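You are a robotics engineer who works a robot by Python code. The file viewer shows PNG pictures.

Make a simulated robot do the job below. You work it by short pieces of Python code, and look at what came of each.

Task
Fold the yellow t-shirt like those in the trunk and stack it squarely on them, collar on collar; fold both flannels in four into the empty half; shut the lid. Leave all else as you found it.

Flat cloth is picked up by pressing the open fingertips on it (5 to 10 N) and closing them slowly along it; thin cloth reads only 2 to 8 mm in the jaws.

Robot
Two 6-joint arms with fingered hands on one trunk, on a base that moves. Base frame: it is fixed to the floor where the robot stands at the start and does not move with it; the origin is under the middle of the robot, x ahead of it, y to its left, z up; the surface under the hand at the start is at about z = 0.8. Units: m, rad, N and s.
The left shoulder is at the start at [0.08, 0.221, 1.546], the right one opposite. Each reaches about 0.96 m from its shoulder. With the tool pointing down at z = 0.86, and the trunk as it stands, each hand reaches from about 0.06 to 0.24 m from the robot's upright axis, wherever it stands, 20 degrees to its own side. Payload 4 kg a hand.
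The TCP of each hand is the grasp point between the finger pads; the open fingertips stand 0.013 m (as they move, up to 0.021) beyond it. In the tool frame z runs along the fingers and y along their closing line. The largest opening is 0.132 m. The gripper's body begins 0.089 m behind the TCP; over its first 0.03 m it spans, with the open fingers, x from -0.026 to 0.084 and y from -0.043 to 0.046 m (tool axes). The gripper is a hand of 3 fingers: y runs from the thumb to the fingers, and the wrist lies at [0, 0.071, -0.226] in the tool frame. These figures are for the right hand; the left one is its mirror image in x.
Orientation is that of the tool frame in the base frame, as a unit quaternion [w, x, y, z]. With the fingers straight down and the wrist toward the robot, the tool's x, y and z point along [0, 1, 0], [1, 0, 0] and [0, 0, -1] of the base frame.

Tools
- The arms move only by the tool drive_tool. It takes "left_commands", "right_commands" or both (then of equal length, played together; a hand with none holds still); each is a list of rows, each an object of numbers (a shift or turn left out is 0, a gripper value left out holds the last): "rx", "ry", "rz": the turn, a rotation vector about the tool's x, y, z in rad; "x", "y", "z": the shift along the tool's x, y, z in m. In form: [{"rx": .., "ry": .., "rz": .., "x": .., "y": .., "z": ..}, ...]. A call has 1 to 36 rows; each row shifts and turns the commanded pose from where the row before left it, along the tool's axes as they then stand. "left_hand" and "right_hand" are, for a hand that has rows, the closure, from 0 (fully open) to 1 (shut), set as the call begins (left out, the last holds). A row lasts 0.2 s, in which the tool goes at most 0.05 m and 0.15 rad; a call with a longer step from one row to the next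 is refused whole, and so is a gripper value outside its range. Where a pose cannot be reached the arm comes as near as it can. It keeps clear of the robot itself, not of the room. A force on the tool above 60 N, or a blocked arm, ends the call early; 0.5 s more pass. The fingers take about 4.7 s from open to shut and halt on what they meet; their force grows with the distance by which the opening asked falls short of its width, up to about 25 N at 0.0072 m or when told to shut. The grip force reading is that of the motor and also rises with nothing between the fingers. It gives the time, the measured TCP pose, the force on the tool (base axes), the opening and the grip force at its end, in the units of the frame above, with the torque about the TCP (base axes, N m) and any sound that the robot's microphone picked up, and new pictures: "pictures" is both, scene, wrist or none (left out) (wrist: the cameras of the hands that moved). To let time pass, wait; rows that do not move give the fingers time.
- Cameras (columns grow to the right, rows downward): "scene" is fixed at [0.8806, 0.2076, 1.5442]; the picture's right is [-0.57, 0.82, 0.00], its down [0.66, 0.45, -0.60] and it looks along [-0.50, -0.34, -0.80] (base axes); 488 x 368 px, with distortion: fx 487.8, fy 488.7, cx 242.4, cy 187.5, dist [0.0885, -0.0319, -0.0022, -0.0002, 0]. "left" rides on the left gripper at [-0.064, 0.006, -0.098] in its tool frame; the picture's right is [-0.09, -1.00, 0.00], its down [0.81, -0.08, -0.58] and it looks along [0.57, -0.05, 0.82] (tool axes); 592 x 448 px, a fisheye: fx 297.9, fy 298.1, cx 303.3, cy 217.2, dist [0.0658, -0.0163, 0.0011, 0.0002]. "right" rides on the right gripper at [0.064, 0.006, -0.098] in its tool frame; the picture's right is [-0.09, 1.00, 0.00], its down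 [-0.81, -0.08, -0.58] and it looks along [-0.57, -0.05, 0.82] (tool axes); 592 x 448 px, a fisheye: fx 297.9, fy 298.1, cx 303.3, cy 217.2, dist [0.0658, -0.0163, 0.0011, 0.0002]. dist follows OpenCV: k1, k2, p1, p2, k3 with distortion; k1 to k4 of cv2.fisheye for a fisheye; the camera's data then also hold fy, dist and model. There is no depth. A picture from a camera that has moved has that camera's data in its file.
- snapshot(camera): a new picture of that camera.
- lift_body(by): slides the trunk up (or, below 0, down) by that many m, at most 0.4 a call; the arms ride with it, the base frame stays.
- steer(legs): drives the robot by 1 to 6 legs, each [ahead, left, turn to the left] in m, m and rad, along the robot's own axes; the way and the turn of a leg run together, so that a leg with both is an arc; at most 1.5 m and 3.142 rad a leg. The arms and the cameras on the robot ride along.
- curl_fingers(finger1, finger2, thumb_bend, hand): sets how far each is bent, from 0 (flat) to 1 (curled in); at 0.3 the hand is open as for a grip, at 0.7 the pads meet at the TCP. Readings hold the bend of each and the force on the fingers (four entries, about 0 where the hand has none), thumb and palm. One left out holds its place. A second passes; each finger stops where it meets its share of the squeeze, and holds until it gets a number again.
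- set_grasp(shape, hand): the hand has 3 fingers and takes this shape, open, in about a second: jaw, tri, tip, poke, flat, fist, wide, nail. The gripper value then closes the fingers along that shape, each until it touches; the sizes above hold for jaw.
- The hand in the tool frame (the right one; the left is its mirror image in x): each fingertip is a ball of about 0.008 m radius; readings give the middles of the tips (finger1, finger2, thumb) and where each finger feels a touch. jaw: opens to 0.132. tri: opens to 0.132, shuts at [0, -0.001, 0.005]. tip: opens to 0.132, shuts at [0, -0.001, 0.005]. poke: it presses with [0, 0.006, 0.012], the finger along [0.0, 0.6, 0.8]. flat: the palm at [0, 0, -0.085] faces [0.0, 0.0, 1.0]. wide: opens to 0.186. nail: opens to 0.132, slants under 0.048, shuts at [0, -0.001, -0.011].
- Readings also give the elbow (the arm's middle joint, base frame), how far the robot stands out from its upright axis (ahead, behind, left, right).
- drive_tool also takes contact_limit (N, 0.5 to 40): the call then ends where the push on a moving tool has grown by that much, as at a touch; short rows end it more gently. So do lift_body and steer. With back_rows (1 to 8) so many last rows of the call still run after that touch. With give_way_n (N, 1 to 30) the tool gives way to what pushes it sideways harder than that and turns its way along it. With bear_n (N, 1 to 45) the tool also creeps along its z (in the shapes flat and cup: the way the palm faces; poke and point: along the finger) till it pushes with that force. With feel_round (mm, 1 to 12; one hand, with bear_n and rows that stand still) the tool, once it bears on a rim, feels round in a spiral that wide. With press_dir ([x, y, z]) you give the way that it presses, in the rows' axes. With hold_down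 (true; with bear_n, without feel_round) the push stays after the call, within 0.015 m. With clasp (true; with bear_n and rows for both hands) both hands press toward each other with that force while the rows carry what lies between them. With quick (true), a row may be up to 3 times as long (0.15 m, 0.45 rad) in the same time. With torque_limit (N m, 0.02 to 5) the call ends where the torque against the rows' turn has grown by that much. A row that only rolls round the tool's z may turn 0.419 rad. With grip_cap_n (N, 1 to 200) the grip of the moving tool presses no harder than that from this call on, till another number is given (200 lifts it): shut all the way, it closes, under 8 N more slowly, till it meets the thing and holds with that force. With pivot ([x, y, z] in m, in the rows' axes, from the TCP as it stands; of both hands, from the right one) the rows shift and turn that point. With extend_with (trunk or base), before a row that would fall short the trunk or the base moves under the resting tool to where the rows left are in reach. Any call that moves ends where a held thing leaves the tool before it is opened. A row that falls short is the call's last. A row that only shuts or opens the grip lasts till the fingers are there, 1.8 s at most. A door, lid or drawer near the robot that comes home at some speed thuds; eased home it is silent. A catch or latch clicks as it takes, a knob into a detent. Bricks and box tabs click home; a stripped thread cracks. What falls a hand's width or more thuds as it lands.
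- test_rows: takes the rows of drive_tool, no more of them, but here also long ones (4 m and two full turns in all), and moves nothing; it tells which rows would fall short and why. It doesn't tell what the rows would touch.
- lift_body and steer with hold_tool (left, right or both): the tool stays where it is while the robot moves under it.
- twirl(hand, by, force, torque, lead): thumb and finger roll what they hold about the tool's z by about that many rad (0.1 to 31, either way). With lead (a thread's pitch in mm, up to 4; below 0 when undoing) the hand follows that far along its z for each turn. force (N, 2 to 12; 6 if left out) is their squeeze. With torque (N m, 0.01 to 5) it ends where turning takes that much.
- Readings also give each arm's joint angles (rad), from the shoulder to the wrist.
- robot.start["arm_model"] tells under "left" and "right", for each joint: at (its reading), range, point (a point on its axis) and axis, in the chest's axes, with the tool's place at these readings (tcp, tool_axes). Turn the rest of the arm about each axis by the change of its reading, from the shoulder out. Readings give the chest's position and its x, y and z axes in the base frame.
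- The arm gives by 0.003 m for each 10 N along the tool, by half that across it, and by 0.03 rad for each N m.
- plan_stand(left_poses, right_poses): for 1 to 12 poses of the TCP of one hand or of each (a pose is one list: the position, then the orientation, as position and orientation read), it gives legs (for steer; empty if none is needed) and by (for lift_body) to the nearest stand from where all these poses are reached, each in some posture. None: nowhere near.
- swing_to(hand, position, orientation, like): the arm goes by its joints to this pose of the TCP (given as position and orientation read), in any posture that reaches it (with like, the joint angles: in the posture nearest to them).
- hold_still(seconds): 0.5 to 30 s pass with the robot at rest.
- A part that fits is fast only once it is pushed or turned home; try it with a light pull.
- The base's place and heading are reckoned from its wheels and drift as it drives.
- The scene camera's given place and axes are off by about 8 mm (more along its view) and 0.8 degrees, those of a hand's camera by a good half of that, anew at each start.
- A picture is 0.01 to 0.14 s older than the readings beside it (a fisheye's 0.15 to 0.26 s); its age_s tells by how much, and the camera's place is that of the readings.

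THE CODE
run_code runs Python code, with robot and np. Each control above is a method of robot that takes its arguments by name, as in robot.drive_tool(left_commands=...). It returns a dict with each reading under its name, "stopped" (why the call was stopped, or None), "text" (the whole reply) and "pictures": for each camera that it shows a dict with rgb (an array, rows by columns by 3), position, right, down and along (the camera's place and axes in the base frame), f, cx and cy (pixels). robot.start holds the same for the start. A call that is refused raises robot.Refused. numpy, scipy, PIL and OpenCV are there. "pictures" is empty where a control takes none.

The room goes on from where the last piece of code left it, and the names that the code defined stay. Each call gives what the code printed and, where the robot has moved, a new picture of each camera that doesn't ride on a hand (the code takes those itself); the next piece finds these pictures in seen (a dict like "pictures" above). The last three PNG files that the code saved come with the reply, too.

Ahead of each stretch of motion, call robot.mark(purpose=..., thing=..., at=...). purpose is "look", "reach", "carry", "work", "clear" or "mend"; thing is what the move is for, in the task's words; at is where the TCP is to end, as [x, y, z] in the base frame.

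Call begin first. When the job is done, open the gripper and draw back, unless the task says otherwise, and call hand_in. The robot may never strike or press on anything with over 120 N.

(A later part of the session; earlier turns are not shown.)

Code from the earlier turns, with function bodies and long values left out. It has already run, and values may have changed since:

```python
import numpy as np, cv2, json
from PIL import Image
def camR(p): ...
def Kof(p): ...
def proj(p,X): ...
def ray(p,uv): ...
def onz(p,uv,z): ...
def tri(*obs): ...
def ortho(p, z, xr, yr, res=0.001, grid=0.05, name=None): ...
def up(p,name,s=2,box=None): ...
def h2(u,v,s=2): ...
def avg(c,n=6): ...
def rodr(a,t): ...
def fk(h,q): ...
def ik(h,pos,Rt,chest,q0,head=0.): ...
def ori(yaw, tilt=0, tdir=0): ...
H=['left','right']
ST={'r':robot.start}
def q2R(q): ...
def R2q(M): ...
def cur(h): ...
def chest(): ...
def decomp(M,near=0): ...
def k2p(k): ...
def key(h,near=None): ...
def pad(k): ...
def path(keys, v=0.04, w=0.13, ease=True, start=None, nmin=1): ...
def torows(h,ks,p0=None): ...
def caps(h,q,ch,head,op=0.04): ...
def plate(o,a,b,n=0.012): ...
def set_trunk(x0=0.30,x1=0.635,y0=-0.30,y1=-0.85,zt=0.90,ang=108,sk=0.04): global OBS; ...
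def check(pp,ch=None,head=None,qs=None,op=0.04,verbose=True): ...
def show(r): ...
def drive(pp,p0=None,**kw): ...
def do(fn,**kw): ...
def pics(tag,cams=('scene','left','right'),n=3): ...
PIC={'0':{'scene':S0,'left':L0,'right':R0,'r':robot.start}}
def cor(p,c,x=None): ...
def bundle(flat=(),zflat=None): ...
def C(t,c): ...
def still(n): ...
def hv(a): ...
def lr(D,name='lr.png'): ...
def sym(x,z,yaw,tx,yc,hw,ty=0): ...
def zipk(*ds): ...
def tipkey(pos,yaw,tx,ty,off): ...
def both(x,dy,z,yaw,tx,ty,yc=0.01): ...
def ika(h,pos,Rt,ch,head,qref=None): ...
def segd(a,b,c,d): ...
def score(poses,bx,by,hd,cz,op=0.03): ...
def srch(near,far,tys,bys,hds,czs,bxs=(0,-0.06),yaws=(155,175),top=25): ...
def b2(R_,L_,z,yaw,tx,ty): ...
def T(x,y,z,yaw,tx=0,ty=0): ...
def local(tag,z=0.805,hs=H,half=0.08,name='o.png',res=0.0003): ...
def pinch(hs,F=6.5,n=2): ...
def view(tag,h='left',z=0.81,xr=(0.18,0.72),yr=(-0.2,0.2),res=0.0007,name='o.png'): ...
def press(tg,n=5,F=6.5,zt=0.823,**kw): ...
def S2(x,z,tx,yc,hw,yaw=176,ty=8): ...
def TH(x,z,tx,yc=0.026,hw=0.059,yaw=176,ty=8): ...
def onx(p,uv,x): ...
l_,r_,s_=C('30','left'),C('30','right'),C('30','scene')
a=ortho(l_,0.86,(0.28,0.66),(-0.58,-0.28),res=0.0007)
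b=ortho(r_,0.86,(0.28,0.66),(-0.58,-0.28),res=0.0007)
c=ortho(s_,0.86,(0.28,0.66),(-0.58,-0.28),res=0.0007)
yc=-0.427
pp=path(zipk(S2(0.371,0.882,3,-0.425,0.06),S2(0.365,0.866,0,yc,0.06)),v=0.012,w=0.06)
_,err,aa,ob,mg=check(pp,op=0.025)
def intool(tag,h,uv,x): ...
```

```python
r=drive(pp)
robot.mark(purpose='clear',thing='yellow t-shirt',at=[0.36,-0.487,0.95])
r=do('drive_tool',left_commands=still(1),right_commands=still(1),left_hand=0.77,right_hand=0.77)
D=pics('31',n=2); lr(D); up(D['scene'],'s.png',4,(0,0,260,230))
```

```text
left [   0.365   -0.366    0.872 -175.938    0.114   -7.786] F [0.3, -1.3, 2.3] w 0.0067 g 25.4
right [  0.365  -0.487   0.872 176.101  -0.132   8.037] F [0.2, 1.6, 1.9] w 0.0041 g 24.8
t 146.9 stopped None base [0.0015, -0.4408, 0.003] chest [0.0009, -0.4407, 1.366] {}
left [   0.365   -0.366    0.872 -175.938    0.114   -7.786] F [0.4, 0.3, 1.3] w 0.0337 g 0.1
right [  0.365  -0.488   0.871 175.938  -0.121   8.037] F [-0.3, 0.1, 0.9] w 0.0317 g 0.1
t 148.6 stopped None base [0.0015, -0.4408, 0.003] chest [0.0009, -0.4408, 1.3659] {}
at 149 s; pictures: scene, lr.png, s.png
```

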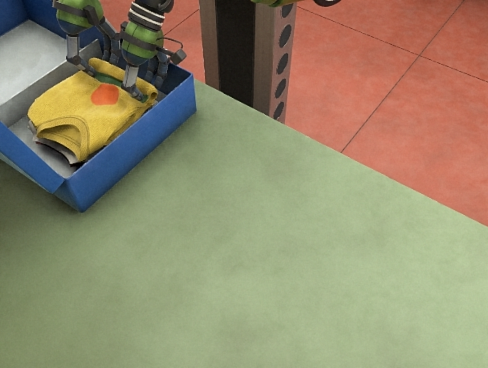

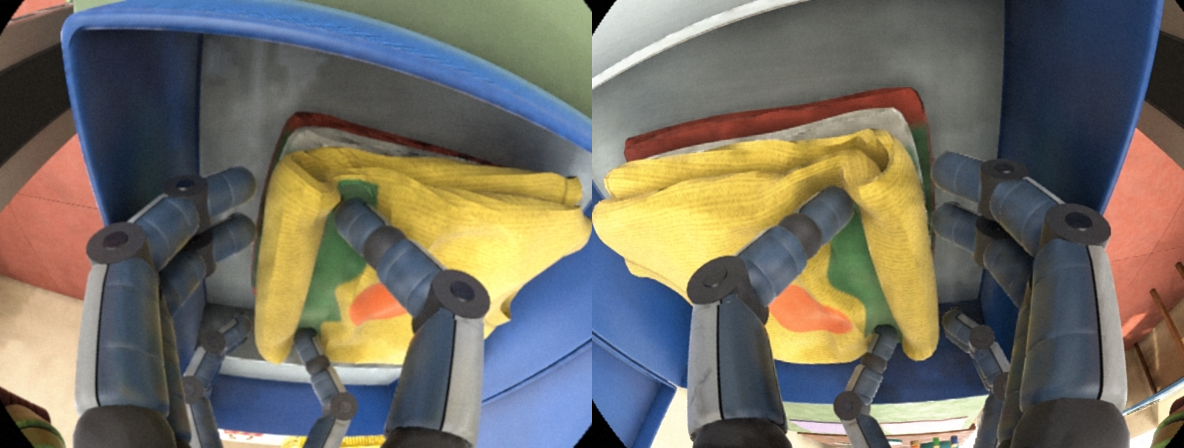

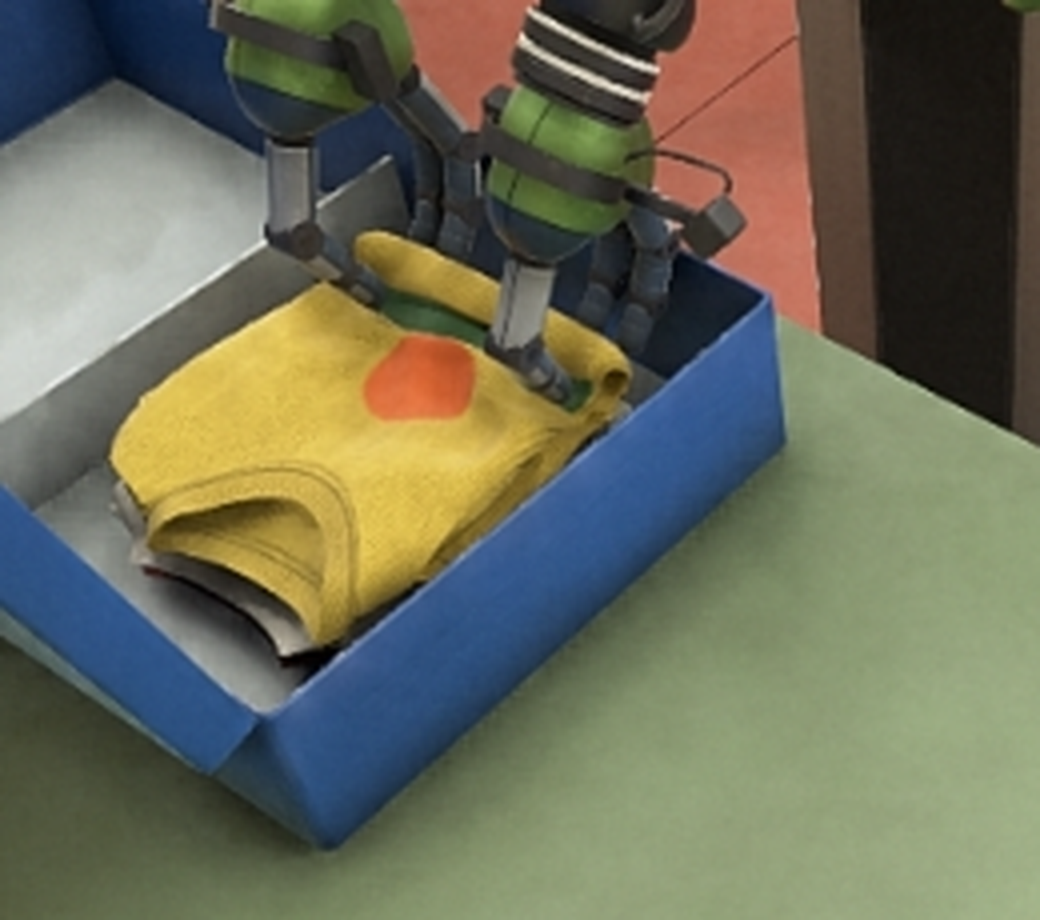

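```python
th=[0,-0.025,0.004]
for h in H: p,M=cur(h); print(p+M@np.array(th))
kw=dict(yc=-0.427,hw=0.06)
pp=path(zipk(TH(0.384,0.875,-12,**kw),TH(0.368,0.88,-26,**kw),TH(0.351,0.884,-34,**kw),TH(0.35,0.90,-32,**kw),TH(0.39,0.955,-15,**kw),TH(0.44,0.985,-4,**kw)),v=0.022,w=0.1)
_,err,aa,ob,mg=check(pp,op=0.02)
for k in pp['right'][:12]:
    p,M=k2p(k); print((p+M@np.array([0,0.025,0.005]))[[0,2]],(p+M@np.array([0,0.04,-0.019]))[[0,2]],(p+M@np.array([0,-0.047,-0.047]))[[0,2]])
```

```text
[ 0.39  -0.365  0.867]
[ 0.39  -0.489  0.867]
rows 14 ik {'right': (0.0, 13.0), 'left': (0.0, 13.0)} margin {'right': (0.01, 5.0, 7.0), 'left': (0.01, 5.0, 7.0)} dq 0.11 arm-arm (np.float64(0.014), 'wrist', 'wrist', 13) obst (np.float64(0.005), 'left', 'f2', 6)
[0.339 0.871] [0.325 0.896] [0.414 0.918]
[0.337 0.879] [0.326 0.905] [0.415 0.92 ]
[0.334 0.886] [0.325 0.913] [0.416 0.92 ]
[0.33  0.893] [0.324 0.92 ] [0.415 0.918]
[0.325 0.899] [0.321 0.927] [0.412 0.916]
[0.318 0.905] [0.317 0.933] [0.406 0.914]
[0.309 0.914] [0.31  0.942] [0.397 0.916]
[0.308 0.933] [0.307 0.961] [0.396 0.941]
[0.317 0.948] [0.313 0.976] [0.404 0.964]
[0.33  0.959] [0.323 0.986] [0.414 0.983]
[0.345 0.969] [0.336 0.996] [0.427 1.001]
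[0.362 0.979] [0.351 1.005] [0.441 1.017]
at 149 s; pictures: none, as the robot has not moved
```

```python
pp=path(zipk(TH(0.384,0.875,-12,**kw),TH(0.368,0.881,-25,**kw),TH(0.352,0.887,-31,**kw),TH(0.352,0.903,-28,**kw),TH(0.39,0.955,-12,**kw),TH(0.44,0.985,0,**kw)),v=0.022,w=0.1)
_,err,aa,ob,mg=check(pp,op=0.02)
r=drive(pp)
D=pics('32',n=3); lr(D); up(D['scene'],'s.png',4,(0,0,260,230))
```

```text
rows 13 ik {'right': (0.0, 12.0), 'left': (0.0, 12.0)} margin {'right': (0.06, 5.0, 6.0), 'left': (0.06, 5.0, 6.0)} dq 0.11 arm-arm (np.float64(0.013), 'wrist', 'wrist', 12) obst (np.float64(0.006), 'right', 'f2', 5)
left [   0.416   -0.367    0.989 -176.263   -0.133   -8.36 ] F [0.1, 0.6, 0.3] w 0.0313 g 0.2
right [  0.414  -0.486   0.989 175.938   0.036   7.87 ] F [-0.7, 0.2, -0.5] w 0.0295 g 0.1
t 153.0 stopped None base [0.0015, -0.4408, 0.003] chest [0.0019, -0.4408, 1.3659] {}
at 153 s; pictures: scene, lr.png, s.png
```

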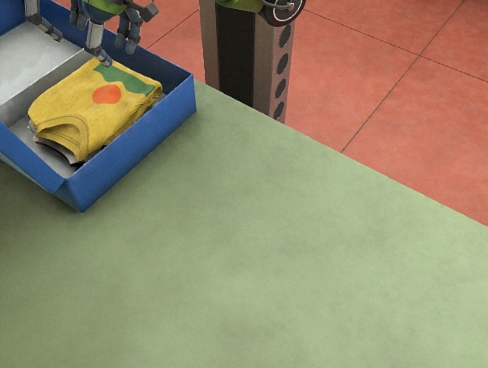

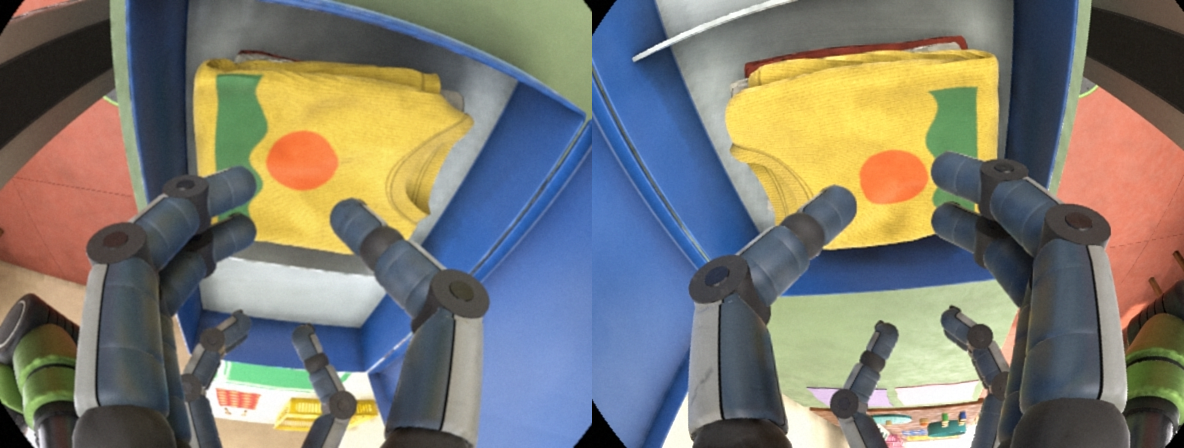

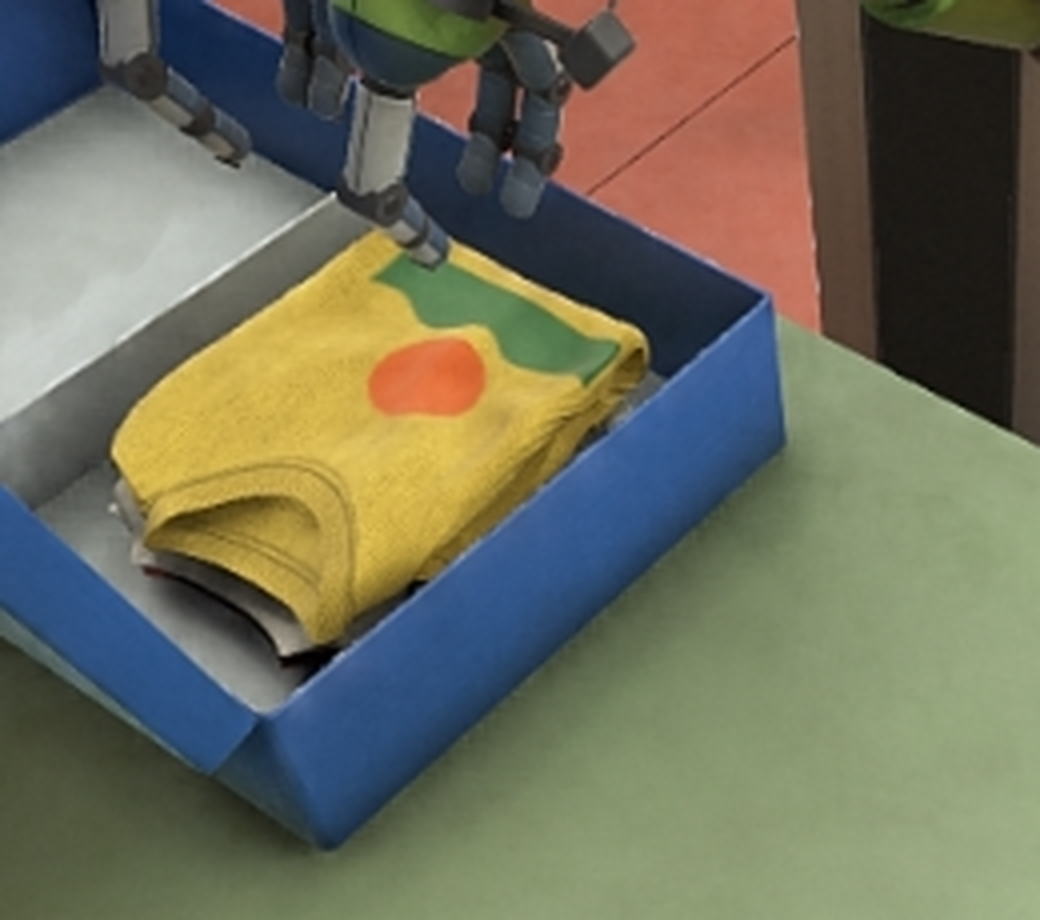

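```python
l_,r_,s_=C('32','left'),C('32','right'),C('32','scene')
print('sun',tri((l_,(303,160)),(r_,(301,176))),tri((l_,(303,160)),(s_,(106.4,94.4))))
print('greenL',tri((l_,(263,75)),(s_,(146,96))),'greenR',tri((r_,(338,92)),(s_,(92.7,69.3))))
print('colL',tri((l_,(472,118)),(s_,(79.5,160.5))),'colR',tri((l_,(430,214)),(s_,(35.5,135.3))))
a=ortho(l_,0.868,(0.28,0.66),(-0.58,-0.28),res=0.0007); b=ortho(r_,0.868,(0.28,0.66),(-0.58,-0.28),res=0.0007); c=ortho(s_,0.868,(0.28,0.66),(-0.58,-0.28),res=0.0007)
W=np.array([[0.357,-0.341],[0.355,-0.515],[0.543,-0.517],[0.557,-0.49],[0.571,-0.477],[0.563,-0.427],[0.572,-0.376],[0.558,-0.362],[0.545,-0.338]])
for im in (a,b,c): cv2.polylines(im,[np.array([[(-0.28-y)/0.0007,(0.66-x)/0.0007] for x,y in W]).astype(np.int32)],True,(255,0,255),1)
Image.fromarray(np.hstack([a,b,c])).save('o.png')
print('empty half floor',onz(s_,[(28.8,19.5)],0.805),onz(l_,[(203,311),(361,327)],0.805))
print('divider top',tri((s_,(96.7,39)),(C('29','left'),(49,197))), 'div far',tri((r_,(41,59)),(C('0','right'),h2(729,820))))
```

```text
sun (array([ 0.425, -0.416,  0.868]), [0.0002, 0.0002]) (array([ 0.425, -0.414,  0.873]), [0.001, 0.001])
greenL (array([ 0.387, -0.346,  0.876]), [0.0002, 0.0002]) greenR (array([ 0.386, -0.487,  0.874]), [0.0003, 0.0003])
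colL (array([ 0.566, -0.355,  0.849]), [0.0014, 0.0014]) colR (array([ 0.57 , -0.464,  0.855]), [0.0007, 0.0007])
empty half floor [[ 0.286 -0.812  0.805]] [[ 0.287 -0.828  0.805]
 [ 0.611 -0.829  0.805]]
divider top (array([ 0.303, -0.556,  0.868]), [0.0007, 0.0007]) div far (array([ 0.615, -0.578,  0.863]), [0.0006, 0.0006])
at 153 s; pictures: o.png
```

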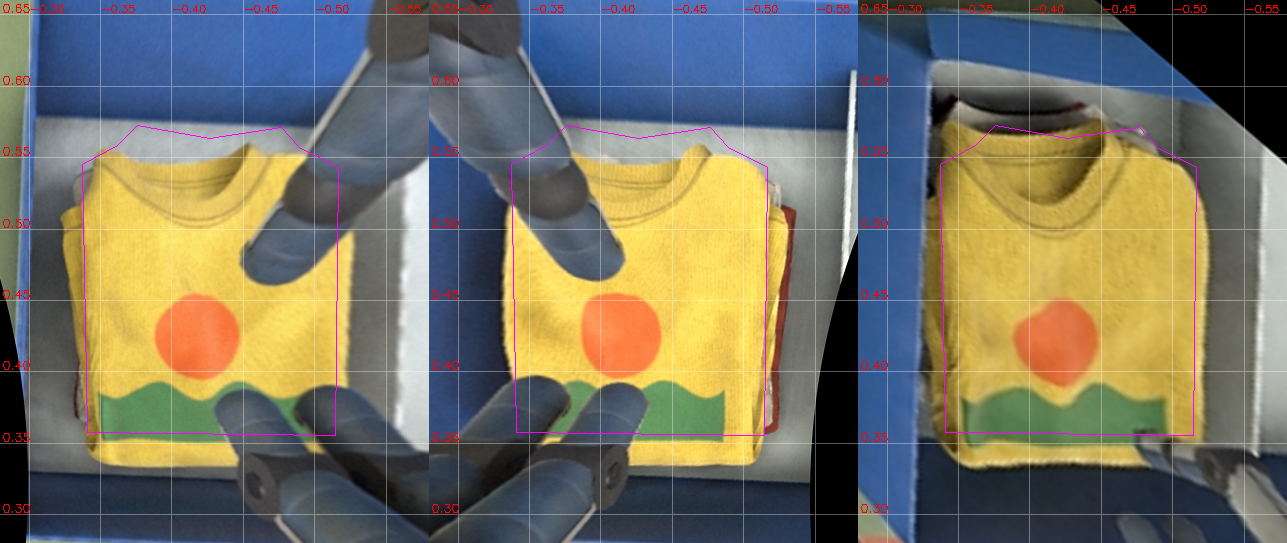

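```python
a=Image.fromarray(PIC['8']['right']['rgb']).crop((230,230,380,448)).resize((600,872),Image.LANCZOS); b=Image.fromarray(PIC['8']['left']['rgb']).crop((210,230,360,448)).resize((600,872),Image.LANCZOS)
Image.fromarray(np.hstack([np.array(a),np.array(b)])).save('a.png')
print('button',tri((C('8','left'),(341,25)),(C('8','right'),(283,126))))
zb=tri((C('8','left'),(341,25)),(C('8','right'),(283,126)))[0][2]-0.015
print(onz(C('8','left'),[(380,40),(362,135),(340,158),(300,163),(230,148)],zb))
a=ortho(C('0','left'),0.803,(0.22,0.95),(0.33,0.83),res=0.0009); b=ortho(C('1','right'),0.803,(0.22,0.95),(0.33,0.83),res=0.0009)
Image.fromarray(np.hstack([a,b])).save('o.png')
```

```text
button (array([0.151, 0.136, 0.262]), [0.0001, 0.0001])
[[ 0.239  0.121  0.246]
 [ 0.253 -0.114  0.246]
 [ 0.213 -0.193  0.246]
 [ 0.109 -0.239  0.246]
 [-0.104 -0.245  0.246]]
at 153 s; pictures: a.png, o.png
```

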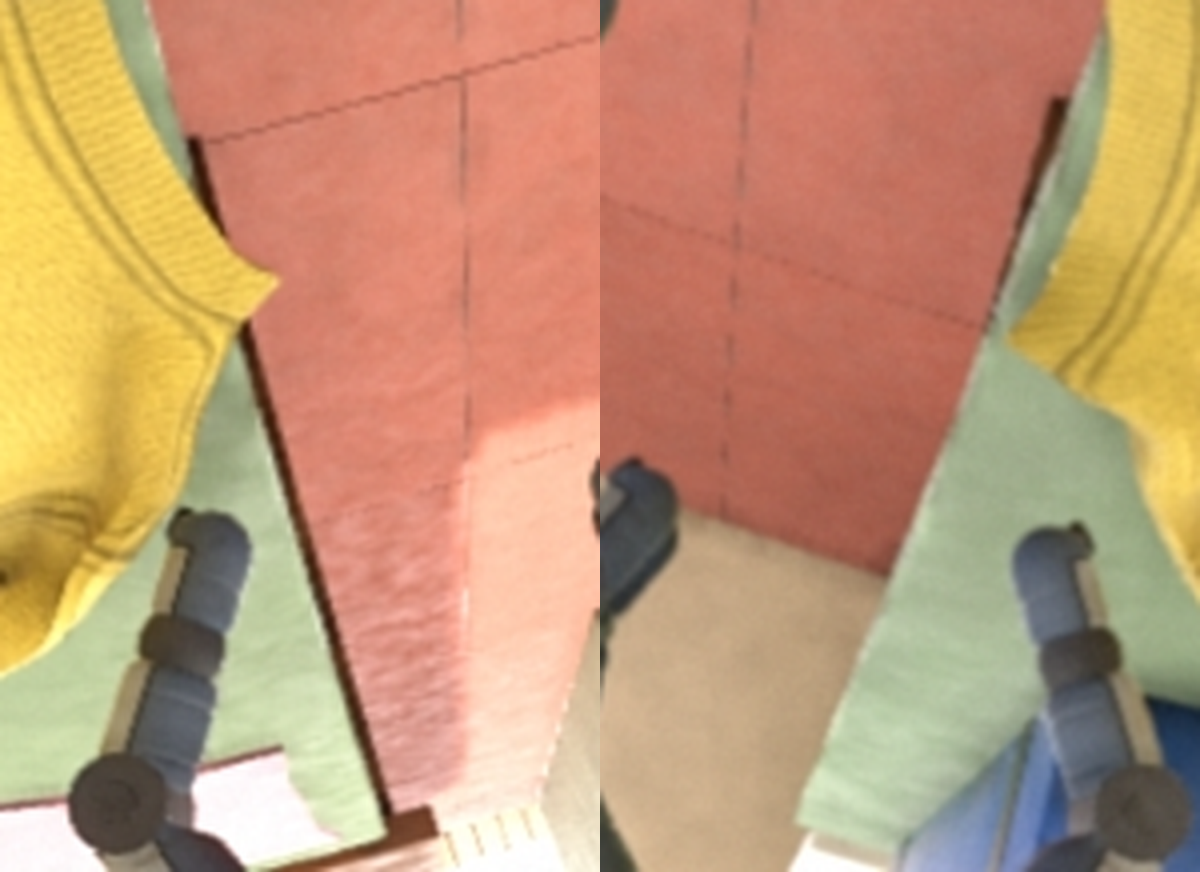

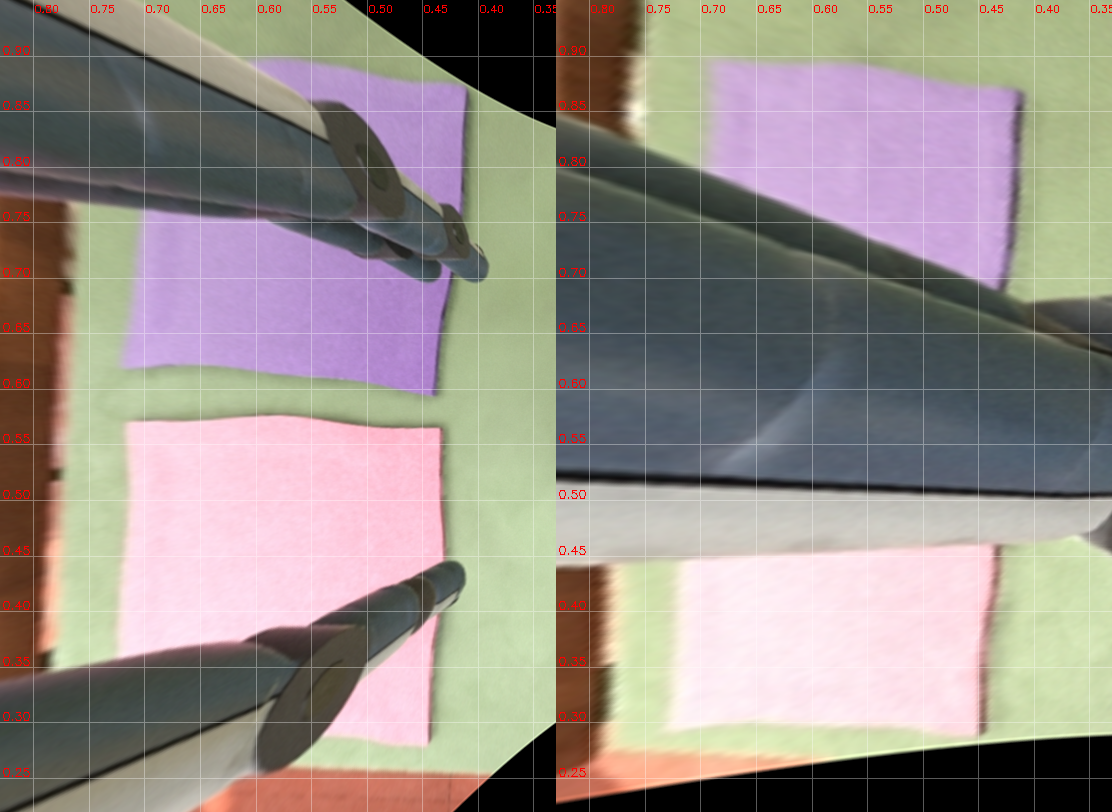

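```python
robot.mark(purpose='reach',thing='flannels',at=[0.43,0.455,0.816])
r=do('steer',legs=[[0,0.92,0]])
D=pics('33',n=3); lr(D)
a=ortho(C('33','left'),0.803,(0.22,0.95),(0.33,0.83),res=0.0009); b=ortho(C('33','right'),0.803,(0.22,0.95),(0.33,0.83),res=0.0009)
Image.fromarray(np.hstack([a,b])).save('o.png')
```

```text
left [   0.41     0.555    0.989 -175.776   -0.103   -8.198] F [0.2, 0.9, 0.3] w 0.0313 g 0.1
right [  0.41    0.436   0.989 176.425  -0.081   7.792] F [-0.2, 0.2, -0.2] w 0.0295 g 0.0
t 158.1 stopped None base [-0.0056, 0.477, 0.011] chest [-0.0034, 0.4773, 1.3658] {}
at 158 s; pictures: scene, lr.png, o.png
```

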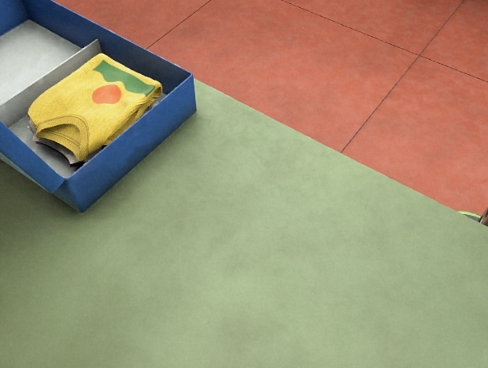

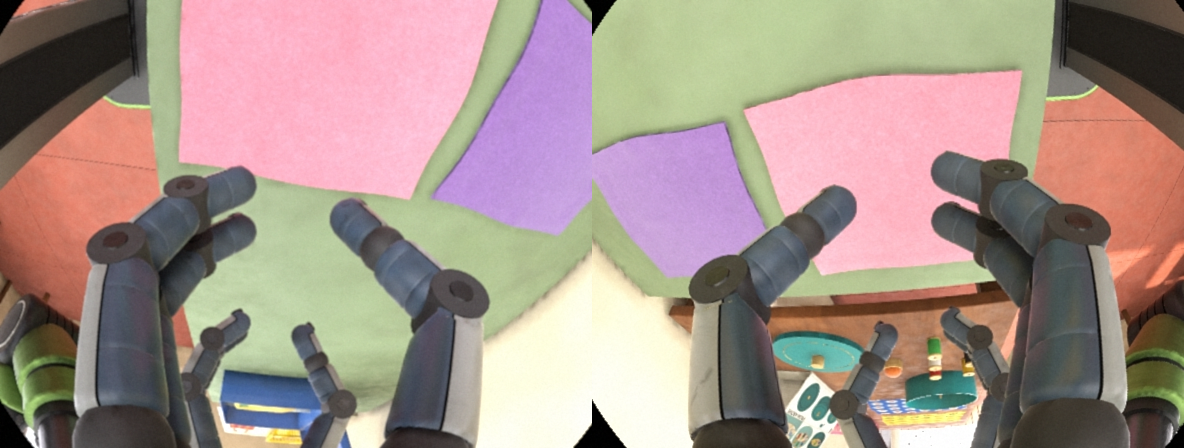

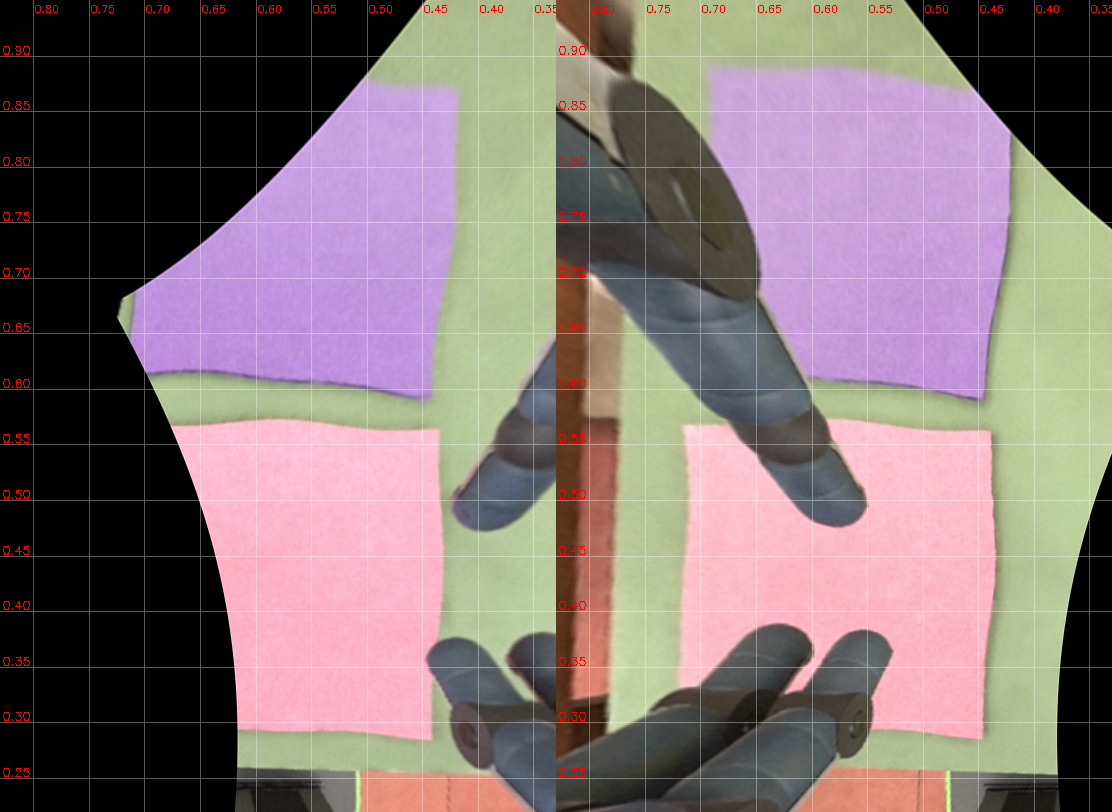

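```python
pp=path({'right':[T(0.422,0.447,0.90,178,0,3),T(0.426,0.453,0.84,179,0,0)],'left':[T(0.424,0.665,0.91,-169,0,-3),T(0.429,0.694,0.84,-168,0,0)]},v=0.04,w=0.1)
_,err,aa,ob,mg=check(pp,op=0.04)
if aa[0]>0.0 and max(e[0] for e in err.values())<0.002:
    r=drive(pp,left_hand=0.72,right_hand=0.72)
    D=pics('34',n=2); lr(D); local('34',z=0.803,half=0.16,res=0.0006,name='a.png')
```

```text
rows 7 ik {'right': (0.0, 6.0), 'left': (0.0, 6.0)} margin {'right': (0.22, 3.0, 0.0), 'left': (0.13, 6.0, 5.0)} dq 0.1 arm-arm (np.float64(0.026), 'wrist', 'wrist', 0) obst (np.float64(0.552), 'right', 'upper', 6)
left [   0.429    0.695    0.844 -168.232   -0.056   -0.25 ] F [0.4, 0.4, 0.5] w 0.0367 g 0.1
right [  0.426   0.454   0.845 179.109  -0.162   0.001] F [-0.5, -0.3, 0.6] w 0.0365 g 0.0
t 159.9 stopped None base [-0.0057, 0.4772, 0.011] chest [-0.0036, 0.4788, 1.366] {}
at 160 s; pictures: scene, lr.png, a.png
```

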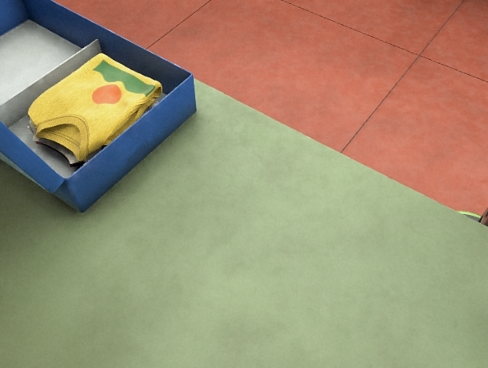

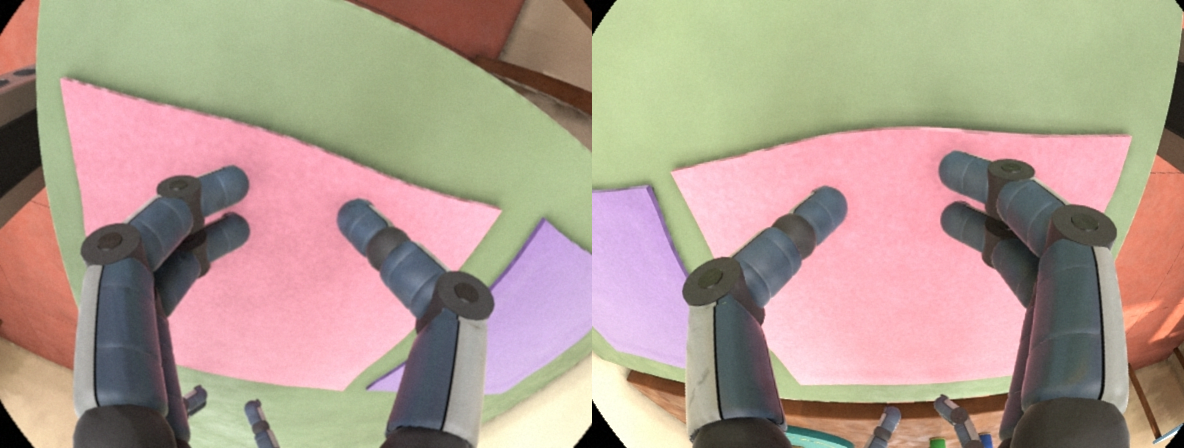

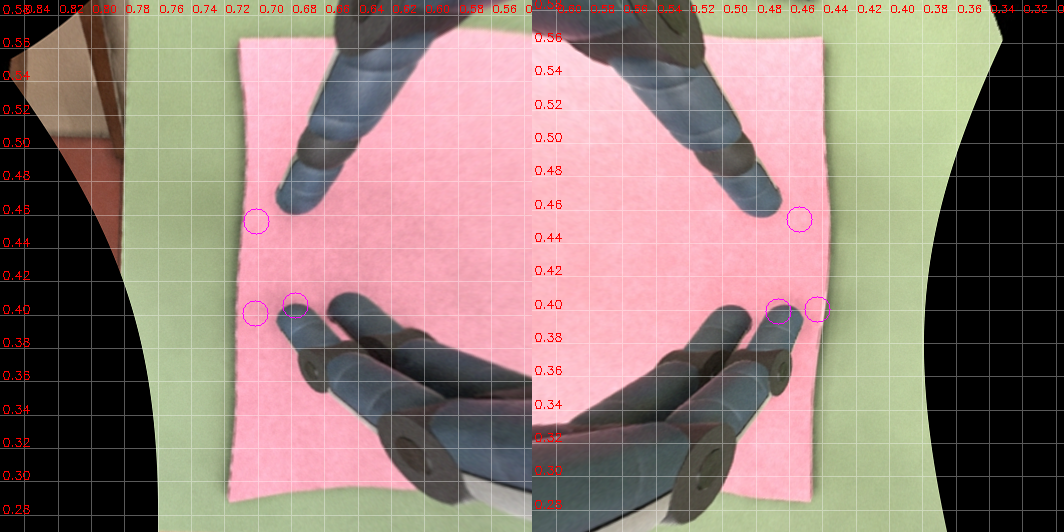

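```python
r=press({'left':(0.429,0.692),'right':(0.4255,0.456)},zt=0.821,n=5)
if min(r[h+'_contact_force'][2] for h in H)>4:
    r=pinch(H)
    D=pics('35',n=1); lr(D)
```

```text
left [   0.429    0.692    0.817 -168.232    0.194   -0.306] F [-0.9, 2.2, 7.2] w 0.0364 g 0.1
right [  0.426   0.456   0.817 179.109   0.082   0.08 ] F [-0.4, -0.5, 7.0] w 0.0371 g 0.0
t 162.0 stopped None base [-0.0057, 0.4772, 0.011] chest [-0.0051, 0.4787, 1.366] {}
left [   0.429    0.691    0.817 -168.071    0.284   -0.378] F [0.4, -1.0, 5.9] w 0.0009 g 24.8
right [  0.425   0.457   0.816 179.19    0.001   0.162] F [-1.0, 0.6, 6.4] w 0.0 g 25.3
t 165.4 stopped None base [-0.0057, 0.4772, 0.011] chest [-0.0052, 0.4785, 1.366] {}
at 165 s; pictures: scene, lr.png
```

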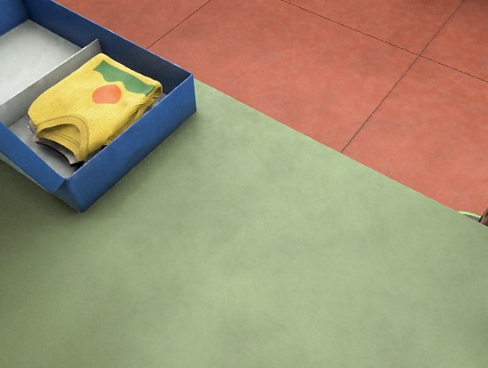

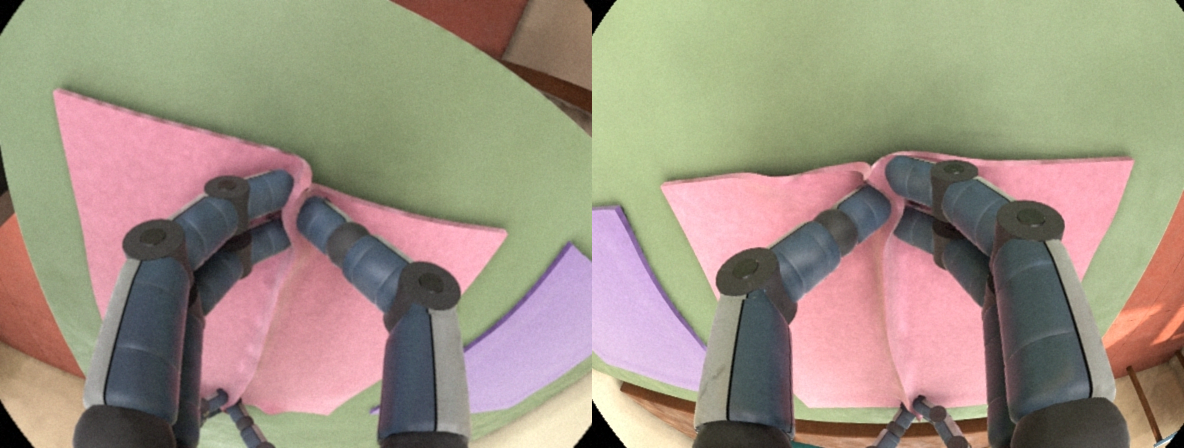

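```python
bx,by,hd=ST['r']['robot x, y, heading']
for cz in [1.366,1.40,1.44]:
    for pr,pl in [((0.42,0.36),(0.60,0.56)),((0.44,0.34),(0.62,0.58)),((0.40,0.34),(0.56,0.60))]:
        print(cz,pr,pl,[np.round(score([{'right':[*pr,z,90],'left':[*pl,z,-90]}],bx,by,hd,cz),3).tolist() for z in (0.816,0.87,0.92)])
c,hd=chest()
for y in (0.24,0.22):
    print(y,[(yaw,round(ika('right',*k2p(T(0.37,y,0.83,yaw,25,0)),c,hd)[1],2),round(ika('right',*k2p(T(0.52,y,0.96,yaw,15,0)),c,hd)[1],2)) for yaw in (160,165,170,175)])
```

```text
1.366 (0.42, 0.36) (0.6, 0.56) [[-0.056, -1.0], [-0.171, -1.0], [-0.272, -1.0]]
1.366 (0.44, 0.34) (0.62, 0.58) [[-0.01, -1.0], [-0.124, -1.0], [-0.224, -1.0]]
1.366 (0.4, 0.34) (0.56, 0.6) [[-0.046, -1.0], [-0.162, -1.0], [-0.265, -1.0]]
1.4 (0.42, 0.36) (0.6, 0.56) [[0.02, -1.0], [-0.099, -1.0], [-0.204, -1.0]]
1.4 (0.44, 0.34) (0.62, 0.58) [[0.065, 0.039], [-0.053, -1.0], [-0.157, -1.0]]
1.4 (0.4, 0.34) (0.56, 0.6) [[0.03, 0.046], [-0.089, -1.0], [-0.196, -1.0]]
1.44 (0.42, 0.36) (0.6, 0.56) [[0.112, 0.022], [-0.012, -1.0], [-0.121, -1.0]]
1.44 (0.44, 0.34) (0.62, 0.58) [[0.156, 0.05], [0.034, 0.037], [-0.074, -1.0]]
1.44 (0.4, 0.34) (0.56, 0.6) [[0.121, 0.051], [-0.001, -1.0], [-0.111, -1.0]]
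0.24 [(160, np.float64(0.32), np.float64(0.21)), (165, np.float64(0.32), np.float64(0.11)), (170, np.float64(0.13), np.float64(0.01)), (175, np.float64(-0.12), np.float64(-0.09))]
0.22 [(160, np.float64(0.32), np.float64(0.16)), (165, np.float64(0.08), np.float64(0.06)), (170, np.float64(-0.08), np.float64(-0.04)), (175, np.float64(0.19), np.float64(-0.14))]
at 165 s; pictures: none, as the robot has not moved
```

```python
def F2(x,z,tx,yc,hw,yr,yl,dx=0): return {'right':T(x-dx,yc-hw,z,yr,tx,0),'left':T(x+dx,yc+hw,z,yl,tx,0)}
pp=path(zipk(F2(0.428,0.87,0,0.573,0.118,179,-168,0.002),F2(0.44,0.945,3,0.56,0.119,178,-168,0.001),F2(0.49,0.965,8,0.46,0.119,173,-171),F2(0.53,0.957,10,0.37,0.119,168,-174)),v=0.028,w=0.1)
_,err,aa,ob,mg=check(pp,op=0.0)
if aa[0]>0.0 and max(e[0] for e in err.values())<0.002:
    robot.mark(purpose='work',thing='pink flannel',at=[0.372,0.251,0.826])
    r=drive(pp)
    D=pics('36',n=2); lr(D)
```

```text
rows 14 ik {'right': (0.0, 13.0), 'left': (0.0, 13.0)} margin {'right': (0.07, 6.0, 13.0), 'left': (0.12, 6.0, 4.0)} dq 0.08 arm-arm (np.float64(0.059), 'wrist', 'wrist', 11) obst (np.float64(0.49), 'right', 'cam', 13)
left [   0.53     0.487    0.958 -174.06     9.825    0.104] F [-0.3, -2.9, 0.5] w 0.0011 g 25.1
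right [  0.529   0.25    0.961 167.859  10.017  -0.168] F [-0.7, 3.3, -1.4] w 0.0 g 25.1
t 169.0 stopped None base [-0.0057, 0.4772, 0.011] chest [-0.0028, 0.4778, 1.3659] {}
at 169 s; pictures: scene, lr.png
```

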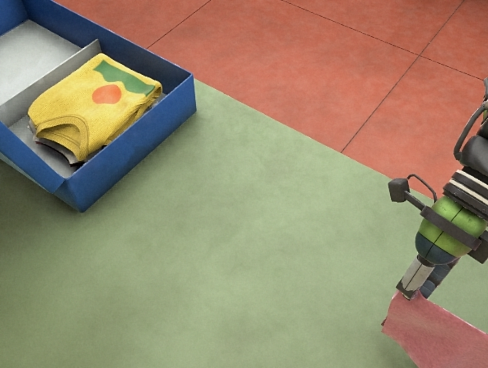

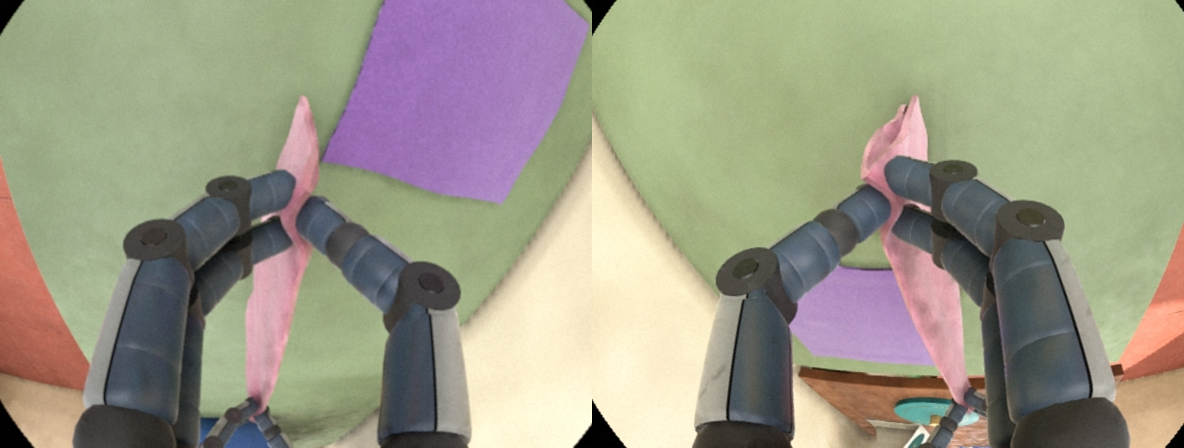

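```python
print(tri((C('36','right'),(323,97)),(C('36','scene'),(382,331))))
hw=0.118
pp=path(zipk(F2(0.524,0.93,12,0.37,hw,168,-174),F2(0.485,0.915,16,0.37,hw,168,-174),F2(0.435,0.88,22,0.37,hw,168,-174),F2(0.395,0.843,27,0.37,hw,168,-174),F2(0.378,0.824,28,0.37,hw,168,-174)),v=0.02,w=0.1)
_,err,aa,ob,mg=check(pp,op=0.0)
if aa[0]>0.0 and max(e[0] for e in err.values())<0.002:
    r=drive(pp)
    r=do('drive_tool',left_commands=still(1),right_commands=still(1),left_hand=0.8,right_hand=0.8)
    D=pics('37',n=2); lr(D)
```

```text
(array([0.536, 0.241, 0.81 ]), [0.0042, 0.0042])
rows 12 ik {'right': (0.0, 11.0), 'left': (0.0, 11.0)} margin {'right': (0.08, 6.0, 0.0), 'left': (0.42, 6.0, 0.0)} dq 0.11 arm-arm (np.float64(0.057), 'wrist', 'wrist', 0) obst (np.float64(0.467), 'right', 'cam', 11)
left [   0.375    0.489    0.83  -174.317   28.037   -0.084] F [-0.6, -1.6, 1.2] w 0.0013 g 25.0
right [  0.376   0.252   0.829 167.965  27.783  -0.133] F [0.1, 1.4, -1.7] w 0.0 g 25.0
t 172.1 stopped None base [-0.0057, 0.4772, 0.011] chest [-0.0051, 0.4781, 1.3659] {}
left [   0.375    0.49     0.829 -174.238   27.926    0.177] F [-0.9, 1.8, 1.0] w 0.0277 g 0.0
right [  0.376   0.252   0.828 167.873  27.73   -0.065] F [-0.7, -2.2, -1.7] w 0.0274 g 0.0
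t 173.9 stopped None base [-0.0057, 0.4772, 0.011] chest [-0.005, 0.4781, 1.3659] {}
at 174 s; pictures: scene, lr.png
```

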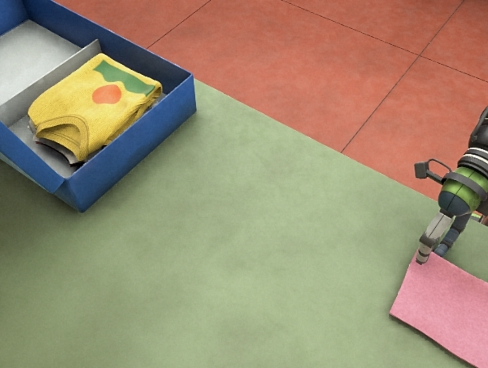

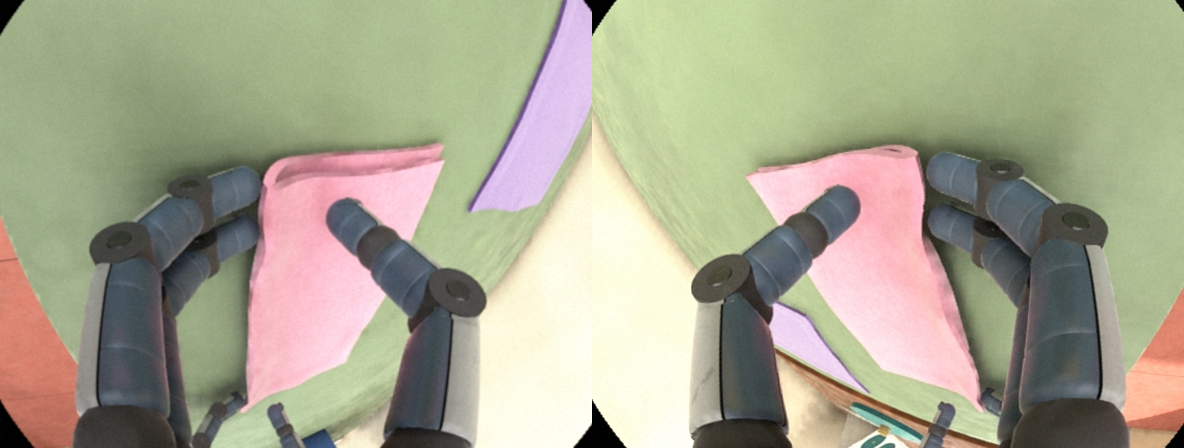

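```python
pp=path({'right':[T(0.375,0.253,0.86,168,24),T(0.50,0.33,0.93,172,12),T(0.68,0.425,0.895,176,3),T(0.733,0.443,0.84,176)],
         'left':[T(0.375,0.49,0.86,-174,24),T(0.51,0.57,0.93,-172,12),T(0.70,0.665,0.895,-169,3),T(0.752,0.68,0.84,-169)]},v=0.043,w=0.1)
_,err,aa,ob,mg=check(pp,op=0.04)
tr=robot.test_rows(left_commands=torows('left',pp['left']),right_commands=torows('right',pp['right']))['text'];print(tr[:100])
if aa[0]>0.0 and max(e[0] for e in err.values())<0.002:
    robot.mark(purpose='reach',thing='purple flannel',at=[0.733,0.443,0.816])
    r=drive(pp,left_hand=0.72,right_hand=0.72)
    D=pics('38',n=2); lr(D); local('38',z=0.803,half=0.16,res=0.0006,name='a.png')
```

```text
rows 14 ik {'right': (0.0, 13.0), 'left': (0.0, 13.0)} margin {'right': (0.16, 3.0, 2.0), 'left': (0.15, 6.0, 11.0)} dq 0.23 arm-arm (np.float64(0.062), 'wrist', 'wrist', 3) obst (np.float64(0.468), 'right', 'cam', 0)
every row is in reach
left fingertips at the last pose, as now bent (base frame): [[0.728, 0.689, 0.
left [   0.752    0.682    0.844 -168.804   -0.057   -0.25 ] F [0.6, 0.1, 0.1] w 0.0373 g 0.1
right [  0.733   0.444   0.847 176.028   0.486  -0.017] F [0.0, -0.2, -0.6] w 0.0369 g 0.1
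t 177.9 stopped None base [-0.0057, 0.4772, 0.011] chest [-0.0005, 0.479, 1.3659] {}
at 178 s; pictures: scene, lr.png, a.png
```

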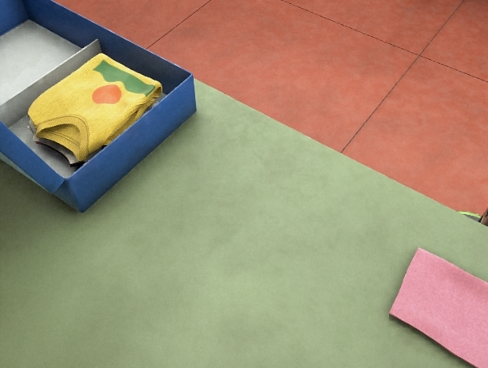

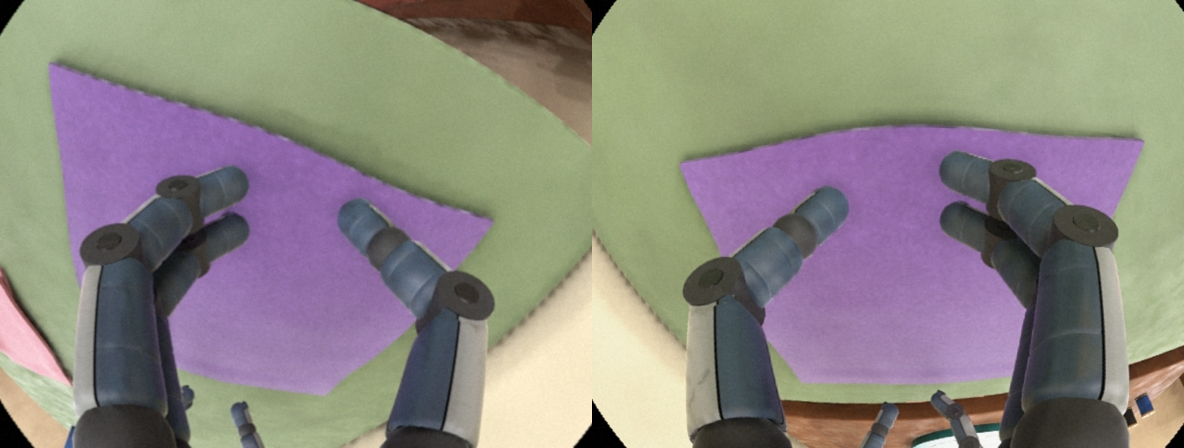

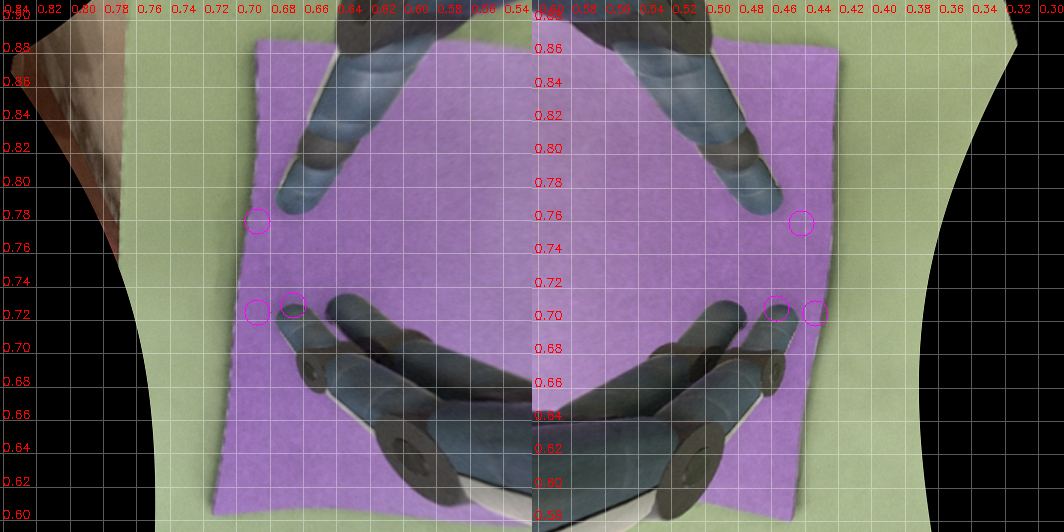

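```python
r=press({'left':(0.746,0.675),'right':(0.726,0.447)},zt=0.821,n=5)
if min(r[h+'_contact_force'][2] for h in H)>4:
    r=pinch(H)
    D=pics('39',n=1); lr(D)
    print(np.linalg.norm(cur('left')[0]-cur('right')[0]))
```

```text
left [   0.746    0.675    0.818 -168.804    0.089   -0.073] F [-0.1, 0.4, 7.7] w 0.0351 g 0.0
right [  0.726   0.447   0.816 176.112   0.407   0.067] F [-1.4, 0.2, 7.4] w 0.0369 g 0.0
t 179.9 stopped None base [-0.0057, 0.4772, 0.011] chest [-0.0031, 0.4787, 1.366] {}
left [   0.746    0.674    0.818 -168.804    0.177   -0.145] F [0.4, -1.4, 6.3] w 0.0 g 25.5
right [  0.727   0.448   0.816 176.112   0.569   0.062] F [-1.5, 0.9, 5.3] w 0.0 g 24.8
t 182.9 stopped None base [-0.0056, 0.4772, 0.011] chest [-0.0024, 0.4785, 1.366] {}
0.22677674042987747
at 183 s; pictures: scene, lr.png
```

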